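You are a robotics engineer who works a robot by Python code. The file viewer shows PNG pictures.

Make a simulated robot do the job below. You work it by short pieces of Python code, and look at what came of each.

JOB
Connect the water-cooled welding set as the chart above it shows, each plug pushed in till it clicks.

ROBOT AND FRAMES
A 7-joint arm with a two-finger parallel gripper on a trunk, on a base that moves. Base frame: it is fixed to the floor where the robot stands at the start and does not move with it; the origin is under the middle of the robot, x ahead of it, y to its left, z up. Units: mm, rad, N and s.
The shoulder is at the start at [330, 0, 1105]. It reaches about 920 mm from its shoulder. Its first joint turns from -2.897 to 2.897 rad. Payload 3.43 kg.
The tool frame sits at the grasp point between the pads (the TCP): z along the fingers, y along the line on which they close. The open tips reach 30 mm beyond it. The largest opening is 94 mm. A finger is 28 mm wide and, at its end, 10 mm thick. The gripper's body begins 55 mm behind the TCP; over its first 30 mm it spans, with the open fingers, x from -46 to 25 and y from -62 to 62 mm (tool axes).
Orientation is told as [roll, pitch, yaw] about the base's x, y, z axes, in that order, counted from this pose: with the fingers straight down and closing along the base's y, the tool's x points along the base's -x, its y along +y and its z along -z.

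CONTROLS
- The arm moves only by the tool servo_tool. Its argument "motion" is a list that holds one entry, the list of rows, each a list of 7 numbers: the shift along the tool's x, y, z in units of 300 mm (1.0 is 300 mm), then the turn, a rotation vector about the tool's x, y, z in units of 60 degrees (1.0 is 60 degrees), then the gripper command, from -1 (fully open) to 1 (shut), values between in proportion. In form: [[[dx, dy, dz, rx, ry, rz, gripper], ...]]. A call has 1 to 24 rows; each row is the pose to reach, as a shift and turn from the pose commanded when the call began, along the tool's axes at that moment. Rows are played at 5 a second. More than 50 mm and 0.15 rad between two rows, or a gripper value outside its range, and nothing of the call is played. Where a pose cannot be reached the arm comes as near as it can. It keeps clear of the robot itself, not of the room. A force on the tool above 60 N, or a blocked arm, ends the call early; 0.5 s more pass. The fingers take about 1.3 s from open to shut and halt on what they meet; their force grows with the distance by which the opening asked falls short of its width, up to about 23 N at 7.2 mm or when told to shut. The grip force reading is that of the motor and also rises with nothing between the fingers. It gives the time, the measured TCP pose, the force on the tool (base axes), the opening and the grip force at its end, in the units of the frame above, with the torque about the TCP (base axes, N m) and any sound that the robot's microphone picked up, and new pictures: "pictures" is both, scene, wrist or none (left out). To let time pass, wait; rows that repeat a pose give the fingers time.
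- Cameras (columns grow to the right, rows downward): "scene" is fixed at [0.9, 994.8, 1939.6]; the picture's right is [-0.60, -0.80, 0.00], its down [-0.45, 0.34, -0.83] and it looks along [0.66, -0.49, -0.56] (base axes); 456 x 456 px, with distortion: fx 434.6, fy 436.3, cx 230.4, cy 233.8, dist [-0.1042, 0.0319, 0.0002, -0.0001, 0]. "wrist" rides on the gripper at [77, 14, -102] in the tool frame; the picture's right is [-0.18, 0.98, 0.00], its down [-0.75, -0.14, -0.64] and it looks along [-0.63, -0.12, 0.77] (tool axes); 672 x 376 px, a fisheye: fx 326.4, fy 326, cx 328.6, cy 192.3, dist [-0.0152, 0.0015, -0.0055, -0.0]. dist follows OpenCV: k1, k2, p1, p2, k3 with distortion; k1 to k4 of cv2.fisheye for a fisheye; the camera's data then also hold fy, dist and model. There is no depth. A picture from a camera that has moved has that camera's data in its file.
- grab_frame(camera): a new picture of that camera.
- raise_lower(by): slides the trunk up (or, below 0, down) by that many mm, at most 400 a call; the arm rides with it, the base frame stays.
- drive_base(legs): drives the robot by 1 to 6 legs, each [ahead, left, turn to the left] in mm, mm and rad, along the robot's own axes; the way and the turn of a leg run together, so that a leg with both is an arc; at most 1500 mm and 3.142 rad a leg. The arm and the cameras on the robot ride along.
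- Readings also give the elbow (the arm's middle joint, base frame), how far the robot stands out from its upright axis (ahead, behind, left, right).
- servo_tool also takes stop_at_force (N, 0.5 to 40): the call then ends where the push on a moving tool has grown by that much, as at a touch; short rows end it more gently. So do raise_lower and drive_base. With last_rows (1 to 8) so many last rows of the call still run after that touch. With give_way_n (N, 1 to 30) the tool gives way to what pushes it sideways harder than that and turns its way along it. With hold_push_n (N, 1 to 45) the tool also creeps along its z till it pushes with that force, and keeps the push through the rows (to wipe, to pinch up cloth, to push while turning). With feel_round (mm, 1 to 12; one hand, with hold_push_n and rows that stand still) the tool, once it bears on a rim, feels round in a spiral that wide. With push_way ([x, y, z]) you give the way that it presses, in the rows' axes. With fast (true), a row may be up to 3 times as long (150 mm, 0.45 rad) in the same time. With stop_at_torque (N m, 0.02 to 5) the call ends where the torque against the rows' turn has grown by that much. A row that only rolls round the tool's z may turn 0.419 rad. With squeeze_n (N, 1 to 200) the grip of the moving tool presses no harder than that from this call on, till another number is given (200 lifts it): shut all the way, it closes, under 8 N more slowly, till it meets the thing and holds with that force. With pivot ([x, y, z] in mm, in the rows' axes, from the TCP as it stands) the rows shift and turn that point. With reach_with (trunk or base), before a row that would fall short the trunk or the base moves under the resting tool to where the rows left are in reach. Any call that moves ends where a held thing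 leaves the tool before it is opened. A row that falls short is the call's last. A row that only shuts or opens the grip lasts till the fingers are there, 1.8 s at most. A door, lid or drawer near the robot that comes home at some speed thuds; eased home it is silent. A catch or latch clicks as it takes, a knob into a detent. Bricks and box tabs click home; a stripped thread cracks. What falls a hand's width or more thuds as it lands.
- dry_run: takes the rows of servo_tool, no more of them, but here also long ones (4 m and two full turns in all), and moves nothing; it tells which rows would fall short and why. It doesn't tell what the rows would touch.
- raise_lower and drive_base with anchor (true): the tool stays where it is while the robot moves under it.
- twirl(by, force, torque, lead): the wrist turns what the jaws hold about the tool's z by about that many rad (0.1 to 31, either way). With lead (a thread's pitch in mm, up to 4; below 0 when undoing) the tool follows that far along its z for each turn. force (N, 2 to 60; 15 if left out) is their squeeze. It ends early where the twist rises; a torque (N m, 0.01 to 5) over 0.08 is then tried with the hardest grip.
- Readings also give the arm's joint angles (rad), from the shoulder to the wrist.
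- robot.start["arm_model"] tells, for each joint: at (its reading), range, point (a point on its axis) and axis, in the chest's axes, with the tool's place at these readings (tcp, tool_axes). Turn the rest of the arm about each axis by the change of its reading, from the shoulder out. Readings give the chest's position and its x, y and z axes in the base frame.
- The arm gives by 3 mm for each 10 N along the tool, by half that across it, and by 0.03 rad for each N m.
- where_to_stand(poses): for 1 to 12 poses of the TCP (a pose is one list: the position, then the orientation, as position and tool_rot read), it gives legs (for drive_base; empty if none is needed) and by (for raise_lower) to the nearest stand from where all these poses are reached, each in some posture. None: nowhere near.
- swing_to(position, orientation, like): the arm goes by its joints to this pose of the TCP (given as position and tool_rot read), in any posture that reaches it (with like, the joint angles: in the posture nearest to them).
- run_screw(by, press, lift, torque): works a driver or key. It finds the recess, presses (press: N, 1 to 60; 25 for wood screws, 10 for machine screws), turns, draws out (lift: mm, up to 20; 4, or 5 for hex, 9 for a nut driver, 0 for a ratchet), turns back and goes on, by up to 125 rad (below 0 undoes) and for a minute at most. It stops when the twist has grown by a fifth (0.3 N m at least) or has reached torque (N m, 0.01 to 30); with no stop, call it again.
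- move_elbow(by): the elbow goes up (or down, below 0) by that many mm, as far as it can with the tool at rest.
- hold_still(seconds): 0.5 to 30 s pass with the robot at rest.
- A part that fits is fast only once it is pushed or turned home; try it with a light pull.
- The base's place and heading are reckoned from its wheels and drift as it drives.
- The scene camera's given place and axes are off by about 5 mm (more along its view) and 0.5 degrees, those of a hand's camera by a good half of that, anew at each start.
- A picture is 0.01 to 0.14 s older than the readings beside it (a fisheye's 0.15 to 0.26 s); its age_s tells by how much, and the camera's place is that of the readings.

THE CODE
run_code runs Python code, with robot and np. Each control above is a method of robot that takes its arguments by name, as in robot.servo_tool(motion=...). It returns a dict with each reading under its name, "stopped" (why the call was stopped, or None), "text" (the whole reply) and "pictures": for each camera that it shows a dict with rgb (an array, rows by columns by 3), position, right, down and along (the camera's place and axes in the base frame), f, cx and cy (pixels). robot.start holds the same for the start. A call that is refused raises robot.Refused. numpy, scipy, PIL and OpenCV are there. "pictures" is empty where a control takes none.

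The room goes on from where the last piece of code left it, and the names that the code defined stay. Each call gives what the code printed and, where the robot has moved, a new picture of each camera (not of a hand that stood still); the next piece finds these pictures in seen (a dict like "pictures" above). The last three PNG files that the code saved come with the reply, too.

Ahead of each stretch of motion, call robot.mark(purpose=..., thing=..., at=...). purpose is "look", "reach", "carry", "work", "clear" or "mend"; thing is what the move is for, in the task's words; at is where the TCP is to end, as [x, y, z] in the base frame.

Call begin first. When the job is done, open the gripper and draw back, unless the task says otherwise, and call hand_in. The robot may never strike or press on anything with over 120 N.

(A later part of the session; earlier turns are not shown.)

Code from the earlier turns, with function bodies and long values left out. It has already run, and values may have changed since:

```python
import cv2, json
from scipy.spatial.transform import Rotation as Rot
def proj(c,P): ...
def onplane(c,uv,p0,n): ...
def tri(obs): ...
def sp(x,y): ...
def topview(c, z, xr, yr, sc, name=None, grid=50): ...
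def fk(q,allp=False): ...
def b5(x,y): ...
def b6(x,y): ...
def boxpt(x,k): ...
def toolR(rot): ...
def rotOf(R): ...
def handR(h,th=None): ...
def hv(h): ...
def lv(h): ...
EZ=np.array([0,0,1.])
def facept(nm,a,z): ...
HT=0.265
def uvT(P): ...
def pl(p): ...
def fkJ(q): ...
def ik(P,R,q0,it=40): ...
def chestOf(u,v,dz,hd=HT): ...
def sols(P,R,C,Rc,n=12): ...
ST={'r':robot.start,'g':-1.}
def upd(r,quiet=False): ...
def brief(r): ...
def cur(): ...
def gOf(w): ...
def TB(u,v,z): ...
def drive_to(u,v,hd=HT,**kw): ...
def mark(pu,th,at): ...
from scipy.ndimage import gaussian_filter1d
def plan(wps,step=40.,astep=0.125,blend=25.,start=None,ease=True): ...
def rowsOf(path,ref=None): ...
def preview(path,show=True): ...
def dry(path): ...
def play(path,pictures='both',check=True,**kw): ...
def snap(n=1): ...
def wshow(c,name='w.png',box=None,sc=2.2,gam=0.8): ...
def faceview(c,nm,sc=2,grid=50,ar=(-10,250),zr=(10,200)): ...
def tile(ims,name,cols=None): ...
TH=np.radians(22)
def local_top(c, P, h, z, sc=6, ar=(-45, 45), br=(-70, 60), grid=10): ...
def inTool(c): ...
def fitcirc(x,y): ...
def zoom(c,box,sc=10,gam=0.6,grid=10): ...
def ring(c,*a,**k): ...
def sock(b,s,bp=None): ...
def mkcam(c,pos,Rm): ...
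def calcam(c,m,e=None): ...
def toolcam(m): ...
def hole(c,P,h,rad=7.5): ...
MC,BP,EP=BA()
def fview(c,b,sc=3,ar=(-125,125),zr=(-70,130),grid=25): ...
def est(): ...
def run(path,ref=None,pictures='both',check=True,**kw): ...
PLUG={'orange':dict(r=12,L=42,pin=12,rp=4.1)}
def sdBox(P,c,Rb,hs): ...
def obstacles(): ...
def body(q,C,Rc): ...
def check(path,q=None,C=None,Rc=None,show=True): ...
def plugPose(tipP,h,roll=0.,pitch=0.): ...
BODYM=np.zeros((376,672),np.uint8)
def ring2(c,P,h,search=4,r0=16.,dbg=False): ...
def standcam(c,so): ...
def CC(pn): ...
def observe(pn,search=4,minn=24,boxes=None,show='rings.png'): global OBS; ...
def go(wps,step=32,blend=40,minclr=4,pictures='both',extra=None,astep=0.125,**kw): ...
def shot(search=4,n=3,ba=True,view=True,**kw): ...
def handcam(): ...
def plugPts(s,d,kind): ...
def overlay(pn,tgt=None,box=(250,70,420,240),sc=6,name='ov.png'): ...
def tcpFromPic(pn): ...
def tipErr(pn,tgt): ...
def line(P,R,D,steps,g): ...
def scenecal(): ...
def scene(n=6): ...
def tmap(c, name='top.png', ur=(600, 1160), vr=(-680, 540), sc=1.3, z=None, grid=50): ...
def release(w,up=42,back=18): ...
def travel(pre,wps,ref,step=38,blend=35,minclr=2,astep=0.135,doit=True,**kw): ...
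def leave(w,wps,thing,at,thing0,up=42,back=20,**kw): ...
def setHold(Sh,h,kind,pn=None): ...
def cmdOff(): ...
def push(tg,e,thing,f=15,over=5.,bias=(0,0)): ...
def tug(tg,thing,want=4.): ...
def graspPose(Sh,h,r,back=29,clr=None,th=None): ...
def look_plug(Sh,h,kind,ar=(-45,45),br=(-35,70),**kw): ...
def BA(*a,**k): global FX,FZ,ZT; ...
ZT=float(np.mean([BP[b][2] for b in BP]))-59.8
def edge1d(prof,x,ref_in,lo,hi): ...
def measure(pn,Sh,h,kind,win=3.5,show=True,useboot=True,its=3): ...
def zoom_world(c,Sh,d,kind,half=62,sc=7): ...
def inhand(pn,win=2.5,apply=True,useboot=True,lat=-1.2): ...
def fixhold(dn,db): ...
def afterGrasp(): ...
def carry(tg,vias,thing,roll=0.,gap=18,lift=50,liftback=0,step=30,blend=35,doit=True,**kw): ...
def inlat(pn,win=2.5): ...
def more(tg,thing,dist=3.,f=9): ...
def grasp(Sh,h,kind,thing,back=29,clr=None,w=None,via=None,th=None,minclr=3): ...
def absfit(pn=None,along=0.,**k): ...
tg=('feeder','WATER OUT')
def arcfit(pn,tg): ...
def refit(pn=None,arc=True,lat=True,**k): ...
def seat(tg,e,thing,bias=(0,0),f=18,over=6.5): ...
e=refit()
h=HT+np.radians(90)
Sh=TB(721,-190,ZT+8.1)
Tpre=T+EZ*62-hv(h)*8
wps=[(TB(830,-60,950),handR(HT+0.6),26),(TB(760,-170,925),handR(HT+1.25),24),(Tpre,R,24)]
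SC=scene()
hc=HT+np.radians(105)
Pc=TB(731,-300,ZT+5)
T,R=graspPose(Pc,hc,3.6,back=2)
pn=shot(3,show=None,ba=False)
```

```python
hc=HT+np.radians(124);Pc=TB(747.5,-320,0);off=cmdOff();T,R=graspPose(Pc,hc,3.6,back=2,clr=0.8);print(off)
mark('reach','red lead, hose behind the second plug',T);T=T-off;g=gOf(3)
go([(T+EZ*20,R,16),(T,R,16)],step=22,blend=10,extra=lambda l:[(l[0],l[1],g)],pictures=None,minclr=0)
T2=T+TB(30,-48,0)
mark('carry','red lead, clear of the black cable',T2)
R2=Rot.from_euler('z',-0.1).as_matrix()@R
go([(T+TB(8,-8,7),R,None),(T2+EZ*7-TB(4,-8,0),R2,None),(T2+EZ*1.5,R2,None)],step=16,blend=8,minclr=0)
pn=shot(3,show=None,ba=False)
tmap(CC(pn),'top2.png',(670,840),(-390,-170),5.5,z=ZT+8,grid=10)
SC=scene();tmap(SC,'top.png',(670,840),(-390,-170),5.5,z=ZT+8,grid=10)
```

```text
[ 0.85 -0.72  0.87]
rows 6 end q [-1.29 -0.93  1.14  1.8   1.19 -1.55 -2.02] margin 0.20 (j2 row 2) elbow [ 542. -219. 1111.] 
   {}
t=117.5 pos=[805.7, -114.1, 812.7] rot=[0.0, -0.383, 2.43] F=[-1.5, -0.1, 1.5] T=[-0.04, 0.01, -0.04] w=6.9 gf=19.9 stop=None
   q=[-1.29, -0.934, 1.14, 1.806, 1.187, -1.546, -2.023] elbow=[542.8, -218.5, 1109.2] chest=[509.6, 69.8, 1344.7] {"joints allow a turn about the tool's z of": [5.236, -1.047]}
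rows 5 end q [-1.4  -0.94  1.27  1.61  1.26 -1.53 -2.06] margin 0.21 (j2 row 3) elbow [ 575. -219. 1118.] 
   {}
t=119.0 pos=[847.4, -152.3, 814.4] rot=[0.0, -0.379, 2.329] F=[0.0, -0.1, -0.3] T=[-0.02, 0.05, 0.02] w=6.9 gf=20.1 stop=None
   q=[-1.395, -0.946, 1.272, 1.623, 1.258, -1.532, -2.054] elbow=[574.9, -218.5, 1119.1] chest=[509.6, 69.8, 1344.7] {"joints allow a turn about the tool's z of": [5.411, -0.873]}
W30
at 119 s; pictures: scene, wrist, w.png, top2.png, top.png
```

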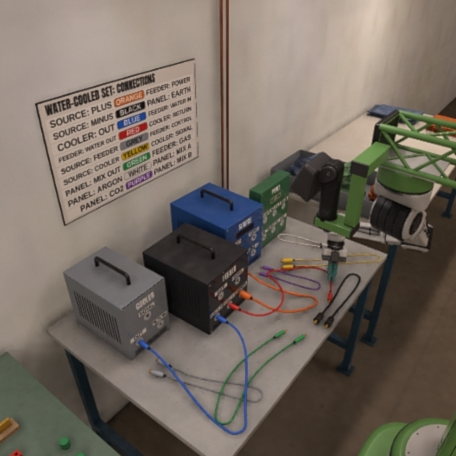

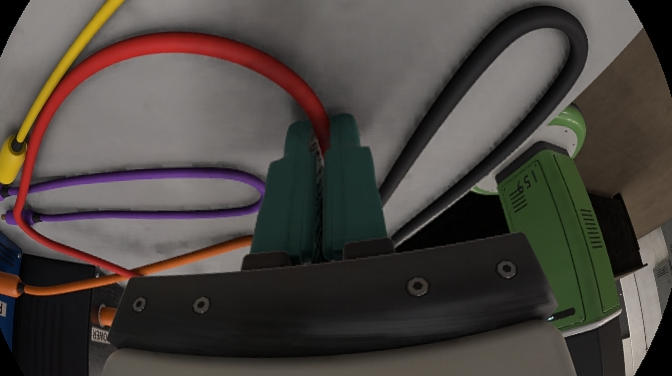

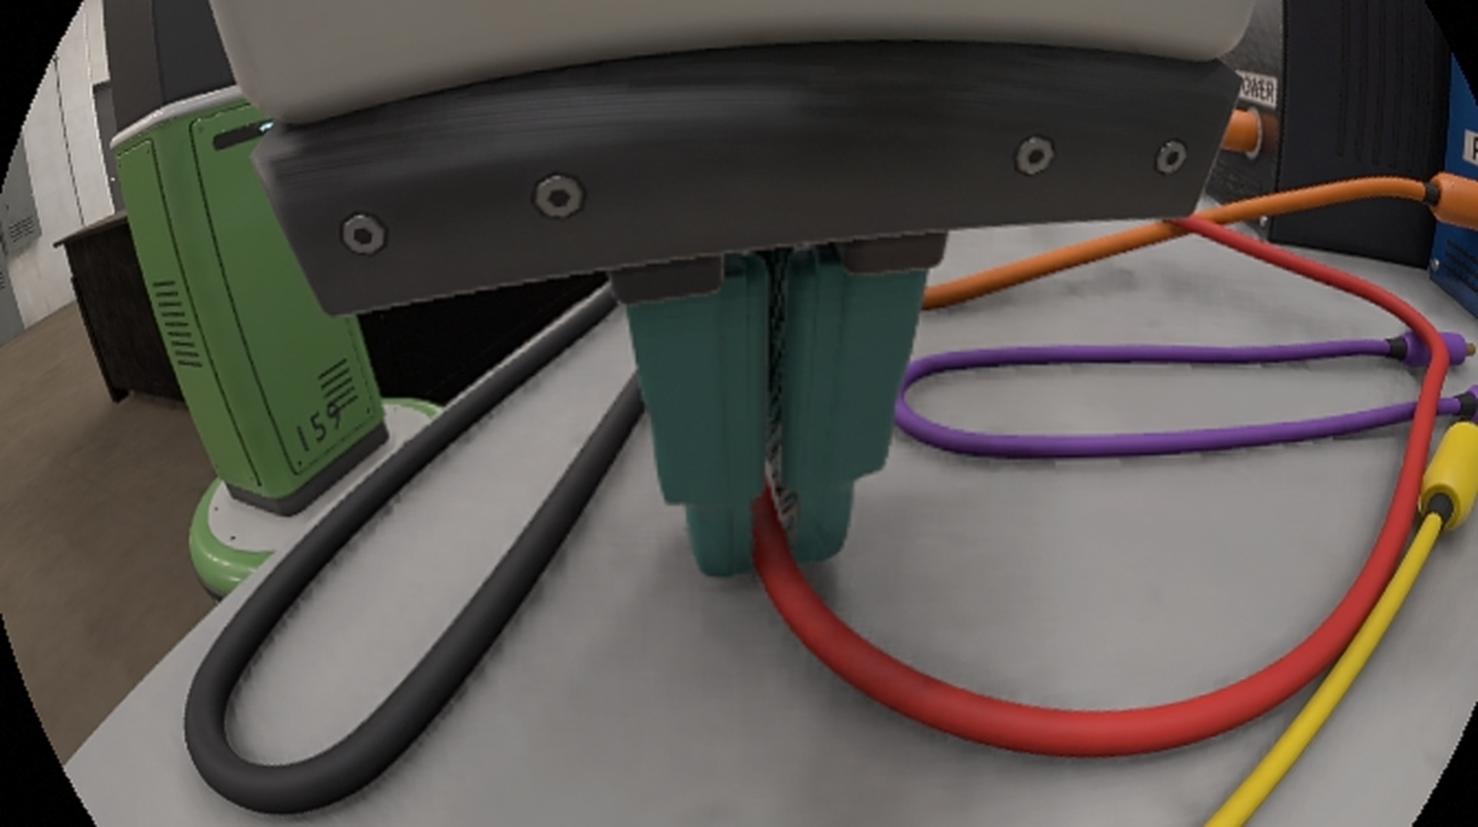

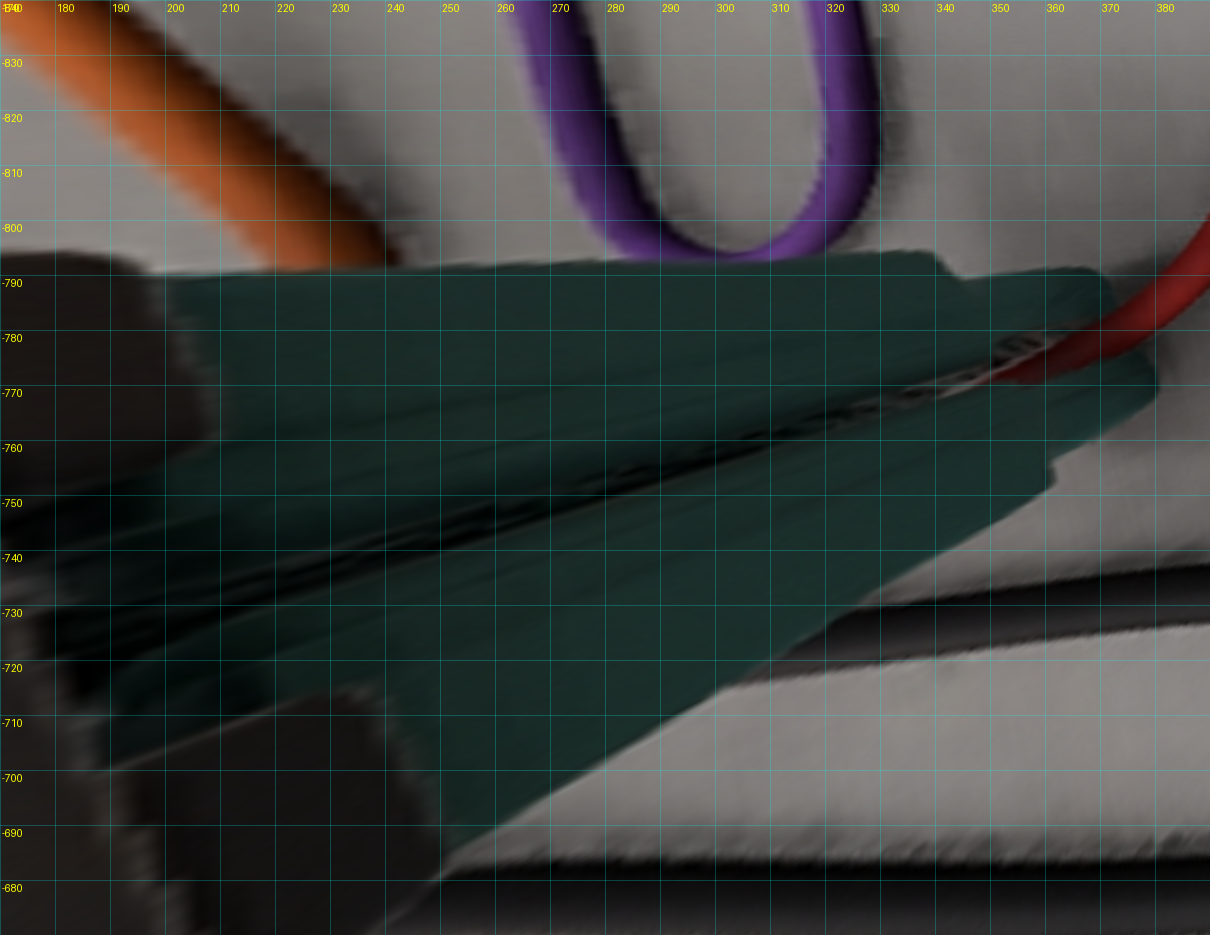

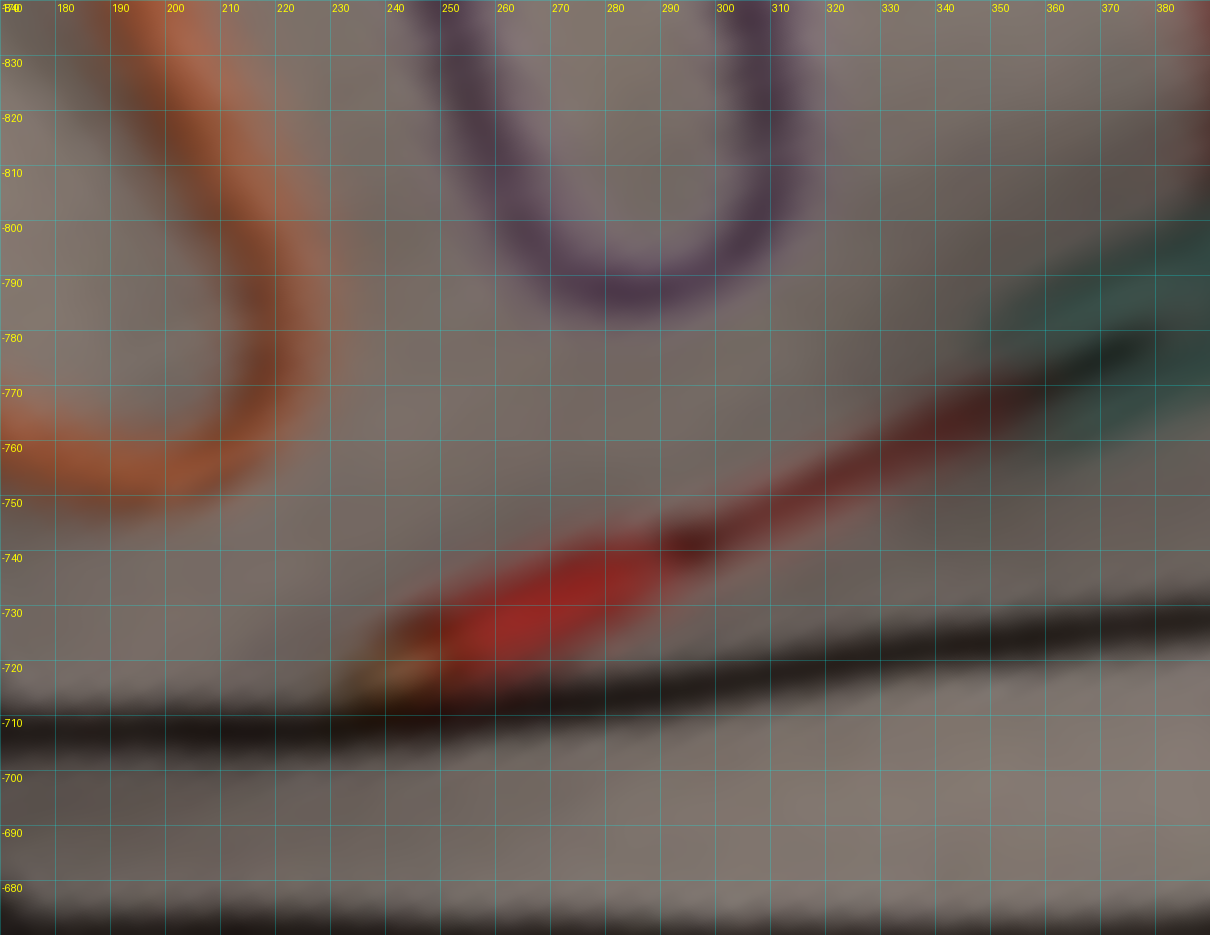

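```python
P,R=ST['cmd'];T3=P+TB(20,-38,0);R3=Rot.from_euler('z',0.05).as_matrix()@R
mark('carry','red lead, clear of the black cable',T3)
go([(P+TB(8,-14,14),R,None),(T3+EZ*12-TB(3,-6,0),R3,None),(T3+EZ*1,R3,None)],step=16,blend=8,minclr=0,pictures=None)
SC=scene();tmap(SC,'top.png',(670,1020),(-520,-170),3,z=ZT+8,grid=20)
```

```text
rows 5 end q [-1.52 -0.98  1.34  1.44  1.31 -1.53 -2.19] margin 0.17 (j2 row 3) elbow [ 612. -218. 1131.] 
   {}
t=120.4 pos=[875.7, -183.0, 816.4] rot=[0.001, -0.38, 2.374] F=[-0.4, -0.2, -0.7] T=[0.02, 0.02, 0.05] w=6.9 gf=20.2 stop=None
   q=[-1.501, -0.939, 1.389, 1.449, 1.262, -1.571, -2.197] elbow=[609.7, -210.2, 1119.5] chest=[511.3, 70.3, 1343.9] {"joints allow a turn about the tool's z of": [5.585, -0.698]}
at 120 s; pictures: scene, wrist, top.png
```

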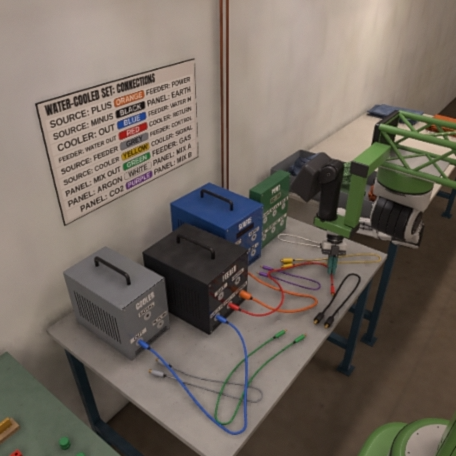

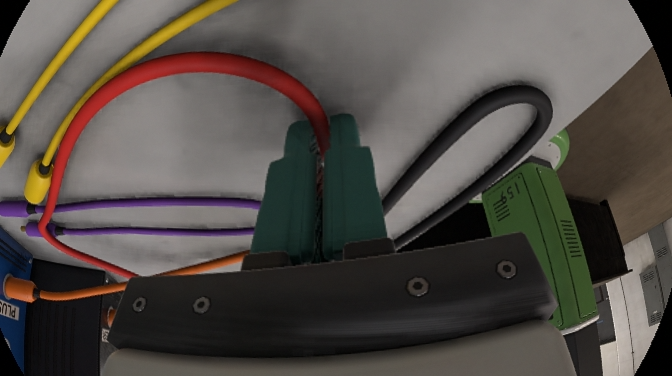

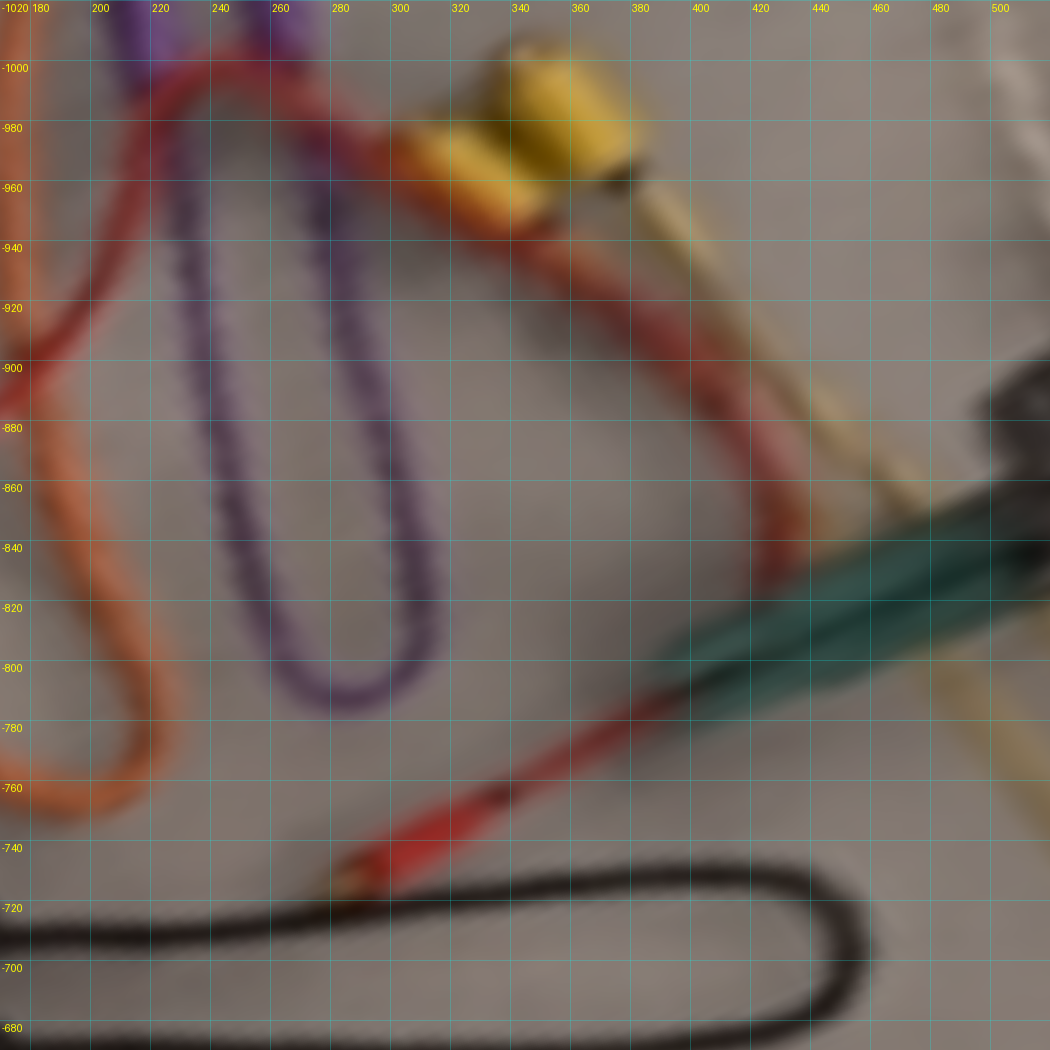

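```python
h=HT+np.radians(118);Sh=TB(731,-292,ZT+8.1);T,R=graspPose(Sh,h,8.1);Tpre=T+EZ*48-hv(h)*10
ST['hold']=dict(s=np.zeros(3),d=np.array([-np.cos(TH),0,np.sin(TH)]),kind='red')
r=leave(20,[(Tpre,R,20)],'red lead, second plug',T,'red lead, hose',up=30,back=-10,step=28)
pn=look_plug(Sh,h,'red',(-45,35),(-30,70),ba=False)
```

```text
rows 7 end q [-1.22 -0.91  1.25  1.92  1.21 -1.68 -1.92] margin 0.20 (j2 row 2) elbow [ 524. -218. 1107.] 
   {}
t=121.9 pos=[863.7, -172.0, 844.4] rot=[0.001, -0.378, 2.374] F=[0.3, -0.2, 0.3] T=[0.0, 0.02, 0.01] w=19.7 gf=0.0 stop=None
   q=[-1.426, -0.955, 1.372, 1.606, 1.264, -1.625, -2.115] elbow=[588.1, -218.1, 1124.8] chest=[511.4, 70.2, 1343.9] {"joints allow a turn about the tool's z of": [5.236, -0.873]}
t=123.0 pos=[808.2, -120.2, 861.0] rot=[-0.005, -0.384, 2.322] F=[-0.4, 0.6, -0.9] T=[-0.01, -0.03, 0.0] w=19.7 gf=0.1 stop=None
   q=[-1.216, -0.901, 1.258, 1.913, 1.203, -1.688, -1.925] elbow=[523.0, -216.6, 1104.8] chest=[508.9, 68.6, 1344.4] {"joints allow a turn about the tool's z of": [5.061, -1.047]}
W31
cam right -17.4 back 146.4 up 134.2
at 123 s; pictures: scene, wrist, w.png, pl.png
```

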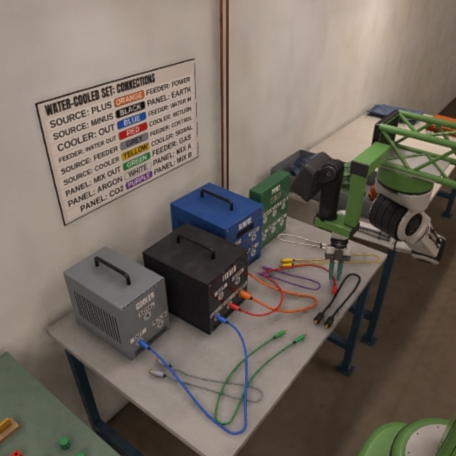

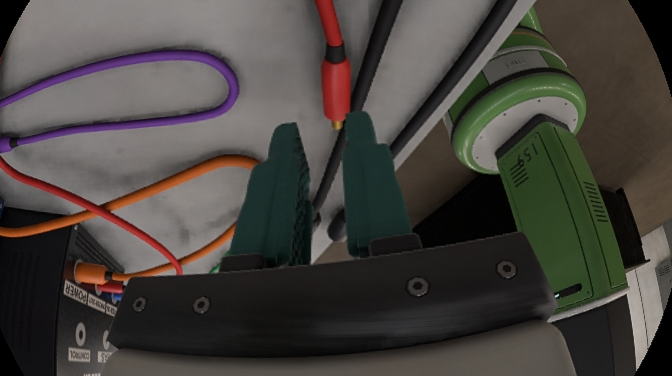

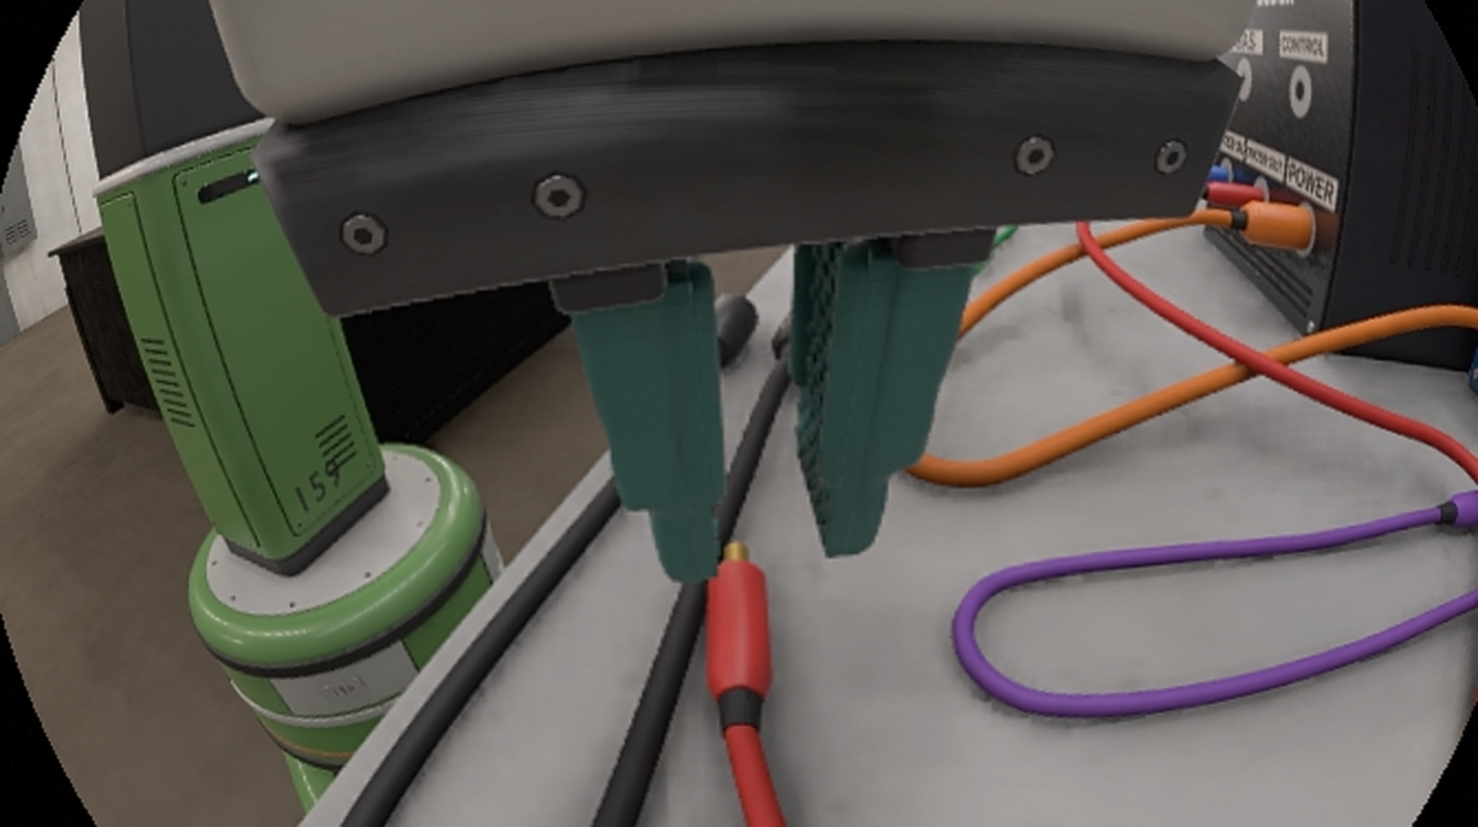

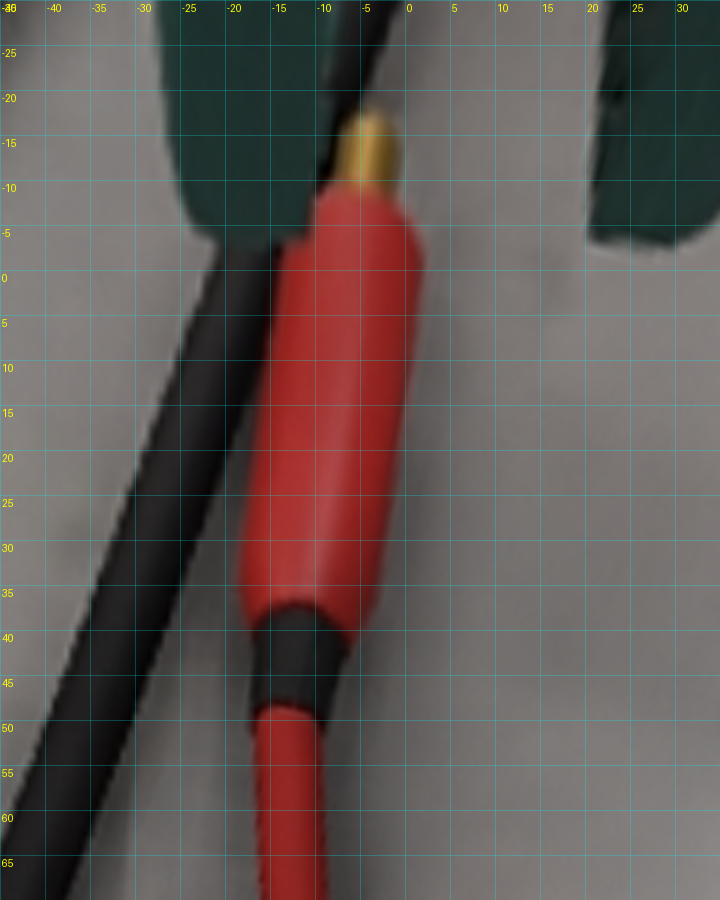

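```python
Sh=Sh+lv(h)*6+hv(h)*1.2;h=h-np.radians(7.5)
Sh,h=measure(pn,Sh,h,'red',win=2.5)
off=cmdOff();print(off);T,R=graspPose(Sh,h,8.1,29,1.2);T=T-off
a=T+hv(h)*12+EZ*9-lv(h)*3.5;b=a-lv(h)*12;Tg=T-lv(h)*15
mark('reach','red lead, second plug',Tg)
ref=ST['cmd'];g=gOf(24)
path=plan([(a+EZ*14,R,24),(a,R,24)],step=18,blend=6,start=ref)+[(a-lv(h)*5,R,g),(b,R,g),(b-hv(h)*7-EZ*3,R,g),(Tg+EZ*1,R,g),(Tg,R,g),(Tg,R,1.)]
check(path);r=run(path,ref)
pn=shot(3,show=None,ba=False);setHold(Sh-lv(h)*15,h,'red');overlay(pn,None,(275,75,385,205),7);inhand(pn,4);inlat(pn)
```

```text
width 16.12 nose 0.2 boot -0.2 pin 0.2; at u,v [ 725.3  -294.09] heading 110.2
[-0.94 -1.81 -1.14]
rows 10 end q [-1.2  -0.82  1.2   1.83  1.12 -1.6  -1.86] margin 0.27 (j2 row 0) elbow [ 517. -196. 1081.] 
   {}
t=125.8 pos=[807.4, -107.6, 815.8] rot=[-0.004, -0.384, 2.189] F=[1.4, -0.1, 0.9] T=[-0.02, 0.05, 0.01] w=14.9 gf=22.8 stop=None
   q=[-1.19, -0.822, 1.204, 1.827, 1.126, -1.599, -1.866] elbow=[518.1, -194.4, 1087.0] chest=[508.8, 68.6, 1344.4] {"joints allow a turn about the tool's z of": [5.061, -1.222]}
W32
in-hand [-15.84   1.11  33.12] [-0.93  0.    0.38]
in-hand: nose +3.71 boot +3.88
lateral: nose +0.65 boot -1.09 (-1.55, -0.63)
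at 126 s; pictures: scene, wrist, pl.png, w.png, ov.png
```

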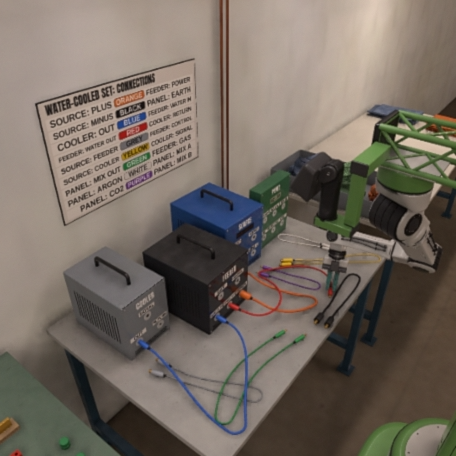

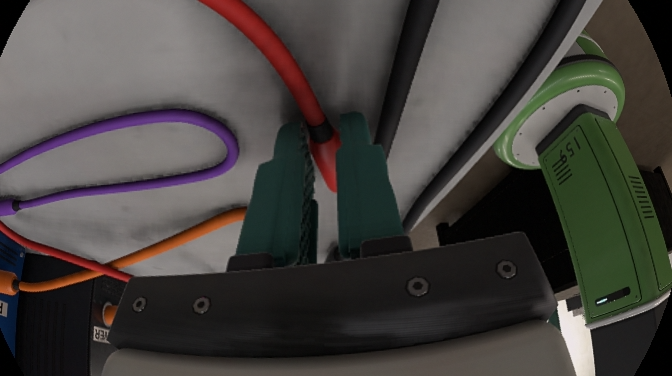

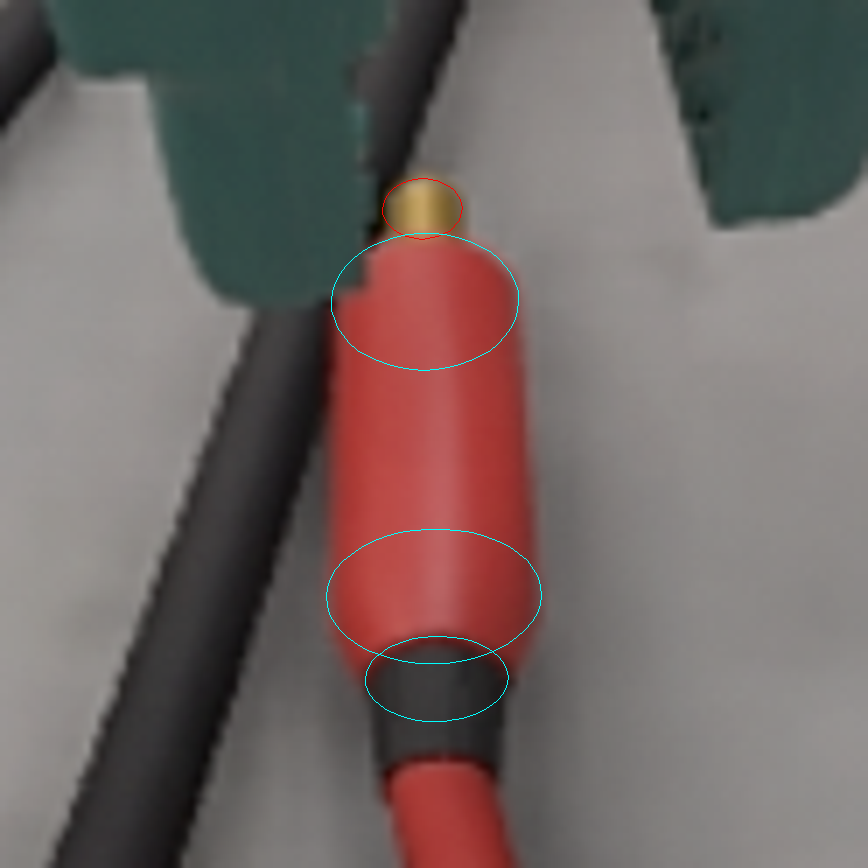

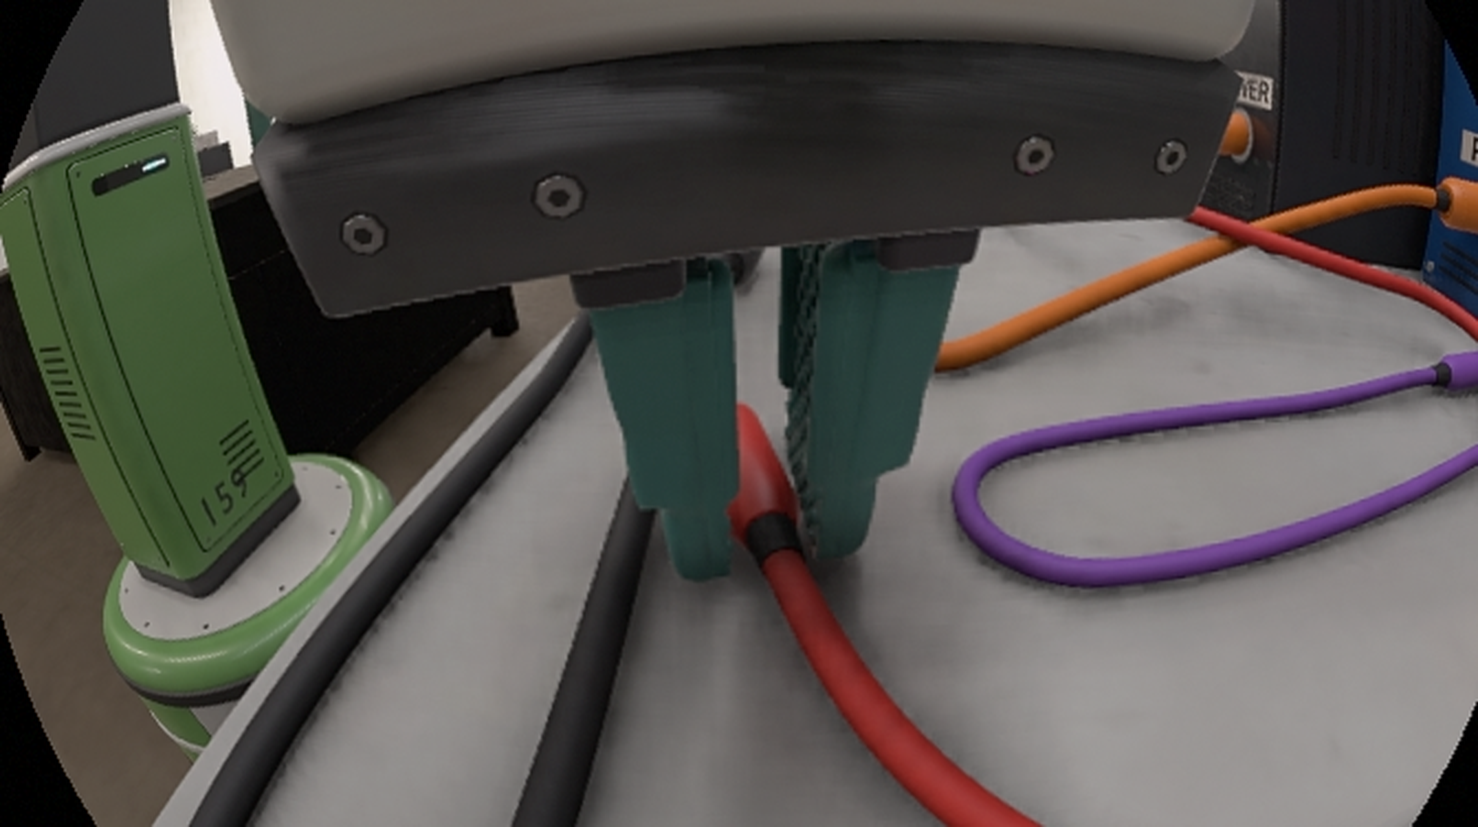

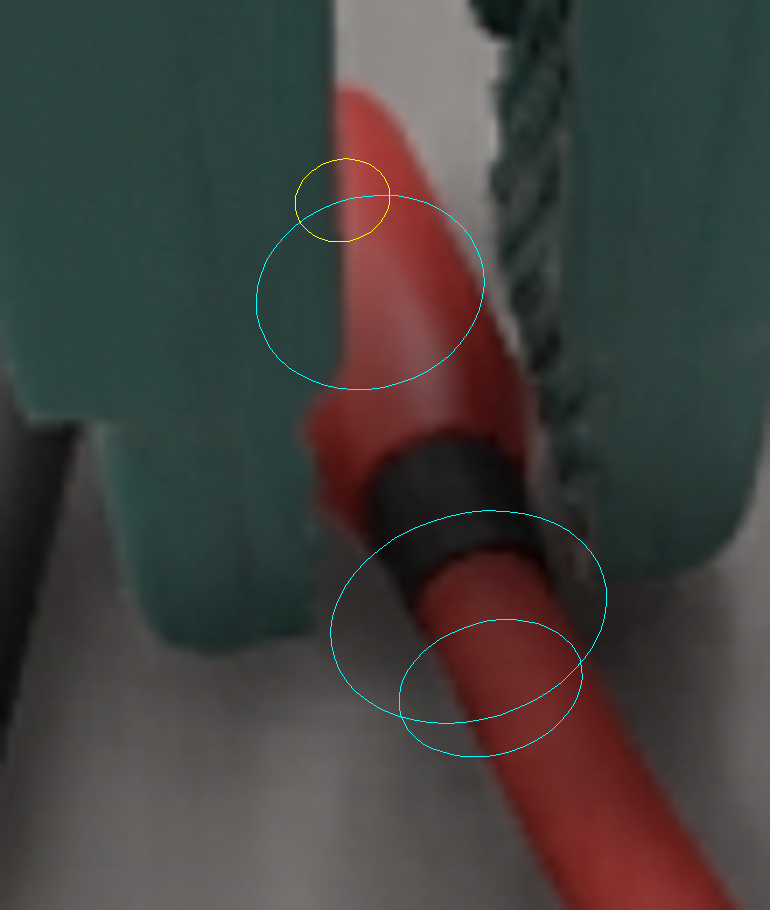

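```python
H1=dict(ST['hold'])
for al in(14,16,18,20):
    ST['hold']=dict(H1,s=H1['s']+H1['d']*al);print(al,end=' ');inhand(pn,3)
```

```text
14 in-hand: nose +0.79 boot +2.61
16 in-hand: nose -0.20 boot +1.36
18 in-hand: nose -1.19 boot -0.13
20 in-hand: nose -2.19 boot -1.64
at 126 s; pictures: none, as the robot has not moved
```

```python
P,R=ST['cmd'];g=gOf(21);Pn=P-lv(h)*4+hv(h)*16.5
mark('mend','red lead, second plug',Pn)
path=[(P-lv(h)*4,R,1.),(P-lv(h)*4,R,g),(P-lv(h)*4+hv(h)*10,R,g),(Pn,R,g),(Pn,R,g),(Pn,R,1.)]
r=run(path,ST['cmd'],check=False)
pn=shot(3,show=None,ba=False);setHold(Sh-lv(h)*19+hv(h)*16,h,'red');overlay(pn,None,(275,75,385,205),7);inhand(pn,4);inlat(pn)
```

```text
t=127.9 pos=[801.3, -92.3, 814.8] rot=[-0.002, -0.384, 2.191] F=[-0.6, -0.5, 1.1] T=[0.04, 0.0, 0.01] w=15.1 gf=23.0 stop=None
   q=[-1.171, -0.81, 1.171, 1.871, 1.105, -1.6, -1.829] elbow=[512.9, -191.6, 1076.8] chest=[508.8, 68.6, 1344.4] {'mean force': [-0.28, -0.01, 0.74], "joints allow a turn about the tool's z of": [5.061, -1.222]}
W33
in-hand [-17.09   3.23  33.12] [-0.93  0.    0.38]
in-hand: nose +1.46 boot +0.82
lateral: nose -1.26 boot -0.39 (-2.06, 1.27)
at 128 s; pictures: scene, wrist, w.png, ov.png
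```

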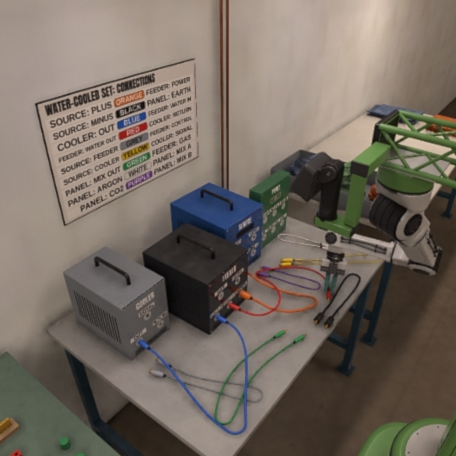

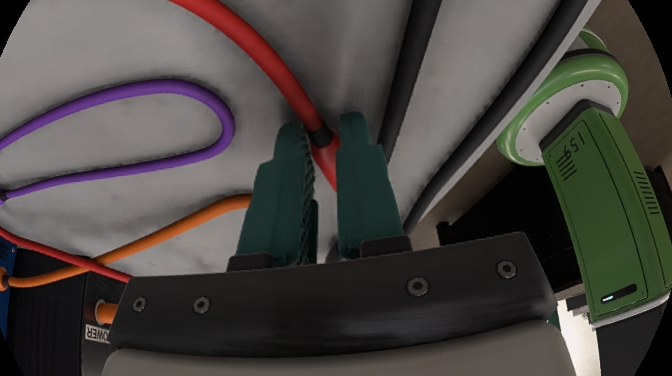

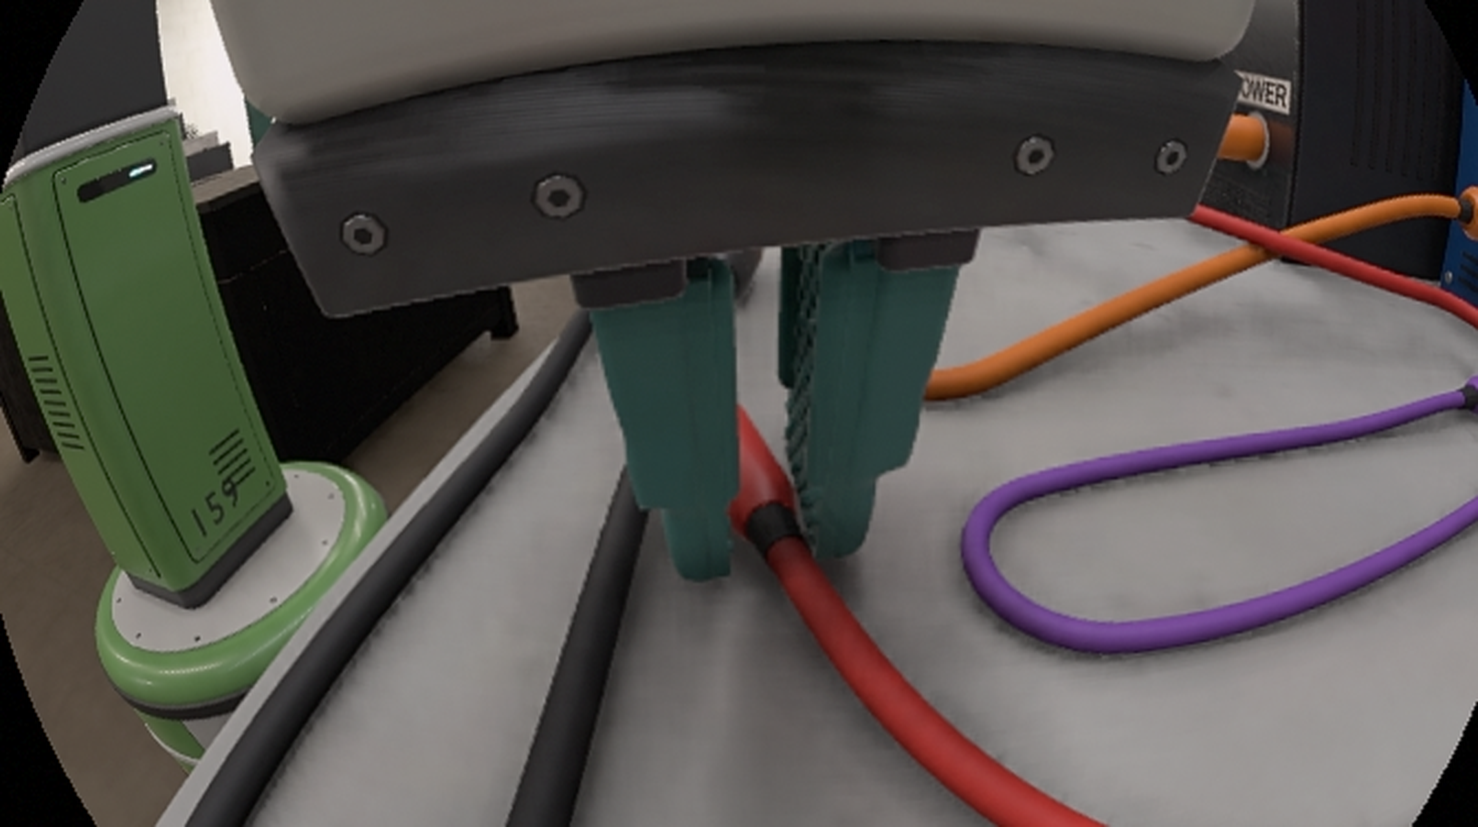

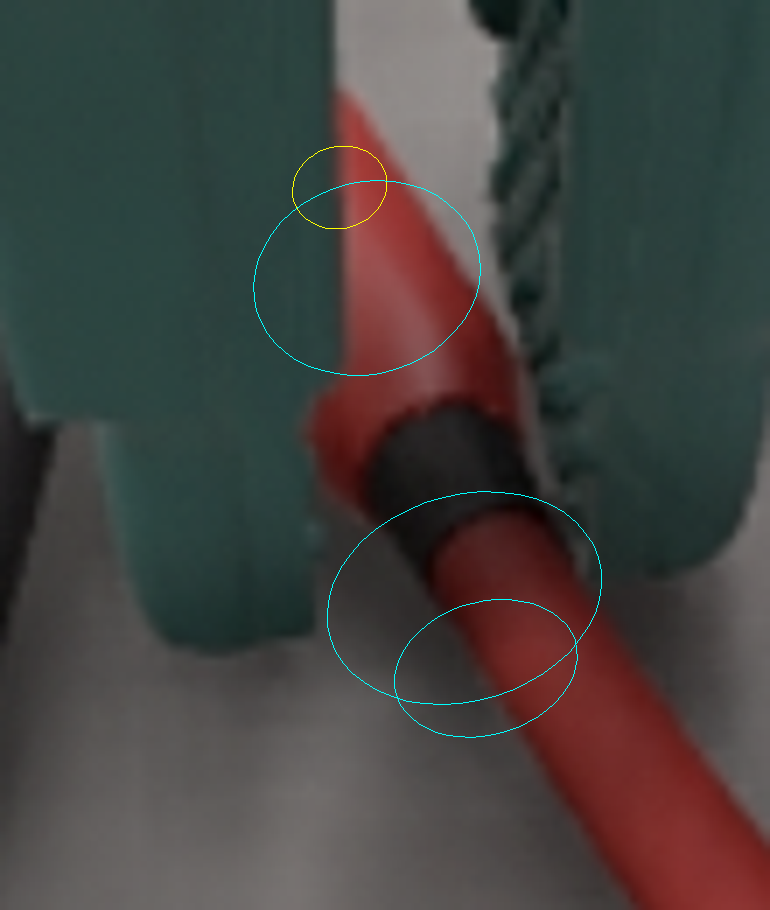

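```python
P,R=ST['cmd'];Rz=Rot.from_euler('z',np.radians(9)).as_matrix();gp=P+hv(h)*8
P1=gp+Rz@(P-gp)-lv(h)*4;R1=Rz@R;g=gOf(29);h1=h+np.radians(9)
mark('mend','red lead, second plug',P1+hv(h1)*18)
r=run([(P-lv(h)*3,R,g),(P1+EZ*8,R1,g),(P1+EZ*26+hv(h1)*3,R1,g),(P1+EZ*34+hv(h1)*5,R1,g)],ST['cmd'],check=False)
Sh=np.r_[(gp+hv(h1)*38)[:2],ZT+8.1];h=h1
pn=look_plug(Sh,h,'red',(-45,35),(-30,70),ba=False)
```

```text
Traceback (most recent call last):
  File "code69", line 5, in <module>
    r=run([(P-lv(h)*3,R,g),(P1+EZ*8,R1,g),(P1+EZ*26+hv(h1)*3,R1,g),(P1+EZ*34+hv(h1)*5,R1,g)],ST['cmd'],check=False)
  File "code19", line 20, in run
    r=robot.servo_tool(motion=[rowsOf(ch,ref)],**a);ST['g']=ch[-1][2];upd(r,quiet=not(last or r['stopped']))
Refused: row 2 steps farther than a row can; nothing moved
at 128 s; pictures: scene, wrist
```

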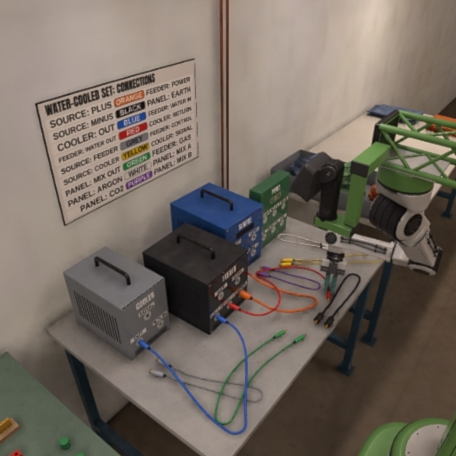

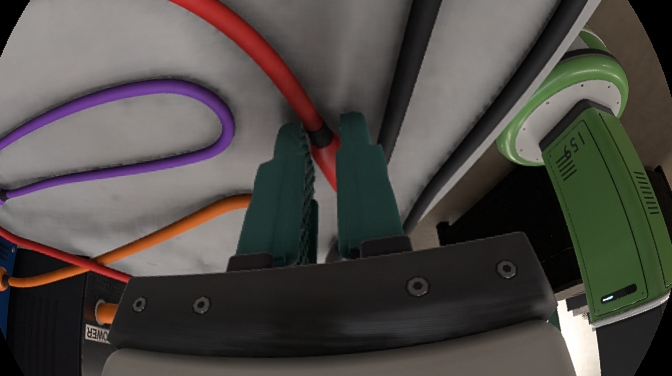

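```python
P,R=ST['cmd'];P=P-lv(h)*6;gp=P+hv(h)*8;P1=gp+Rz@(P-gp)-lv(h)*2;Rm=Rot.from_euler('z',np.radians(4.5)).as_matrix()@R
r=run([(P,R,1.),(P,R,g),(P1+EZ*10,Rm,g),(P1+EZ*26+hv(h1)*2,R1,g),(P1+EZ*36+hv(h1)*2,R1,g)],ST['cmd'],check=False)
Sh=np.r_[(gp+hv(h1)*38)[:2],ZT+8.1];h=h1
pn=look_plug(Sh,h,'red',(-45,35),(-30,70),ba=False)
```

```text
t=129.8 pos=[808.0, -82.6, 851.0] rot=[-0.002, -0.382, 2.344] F=[-0.6, -0.2, -0.1] T=[0.03, 0.02, 0.01] w=28.8 gf=0.0 stop=None
   q=[-1.232, -0.866, 1.208, 1.953, 1.157, -1.677, -1.869] elbow=[526.7, -205.6, 1093.6] chest=[508.9, 68.6, 1344.4] {"joints allow a turn about the tool's z of": [5.061, -1.222]}
W34
cam right -12.8 back 150.0 up 123.6
at 130 s; pictures: scene, wrist, w.png, pl.png
```

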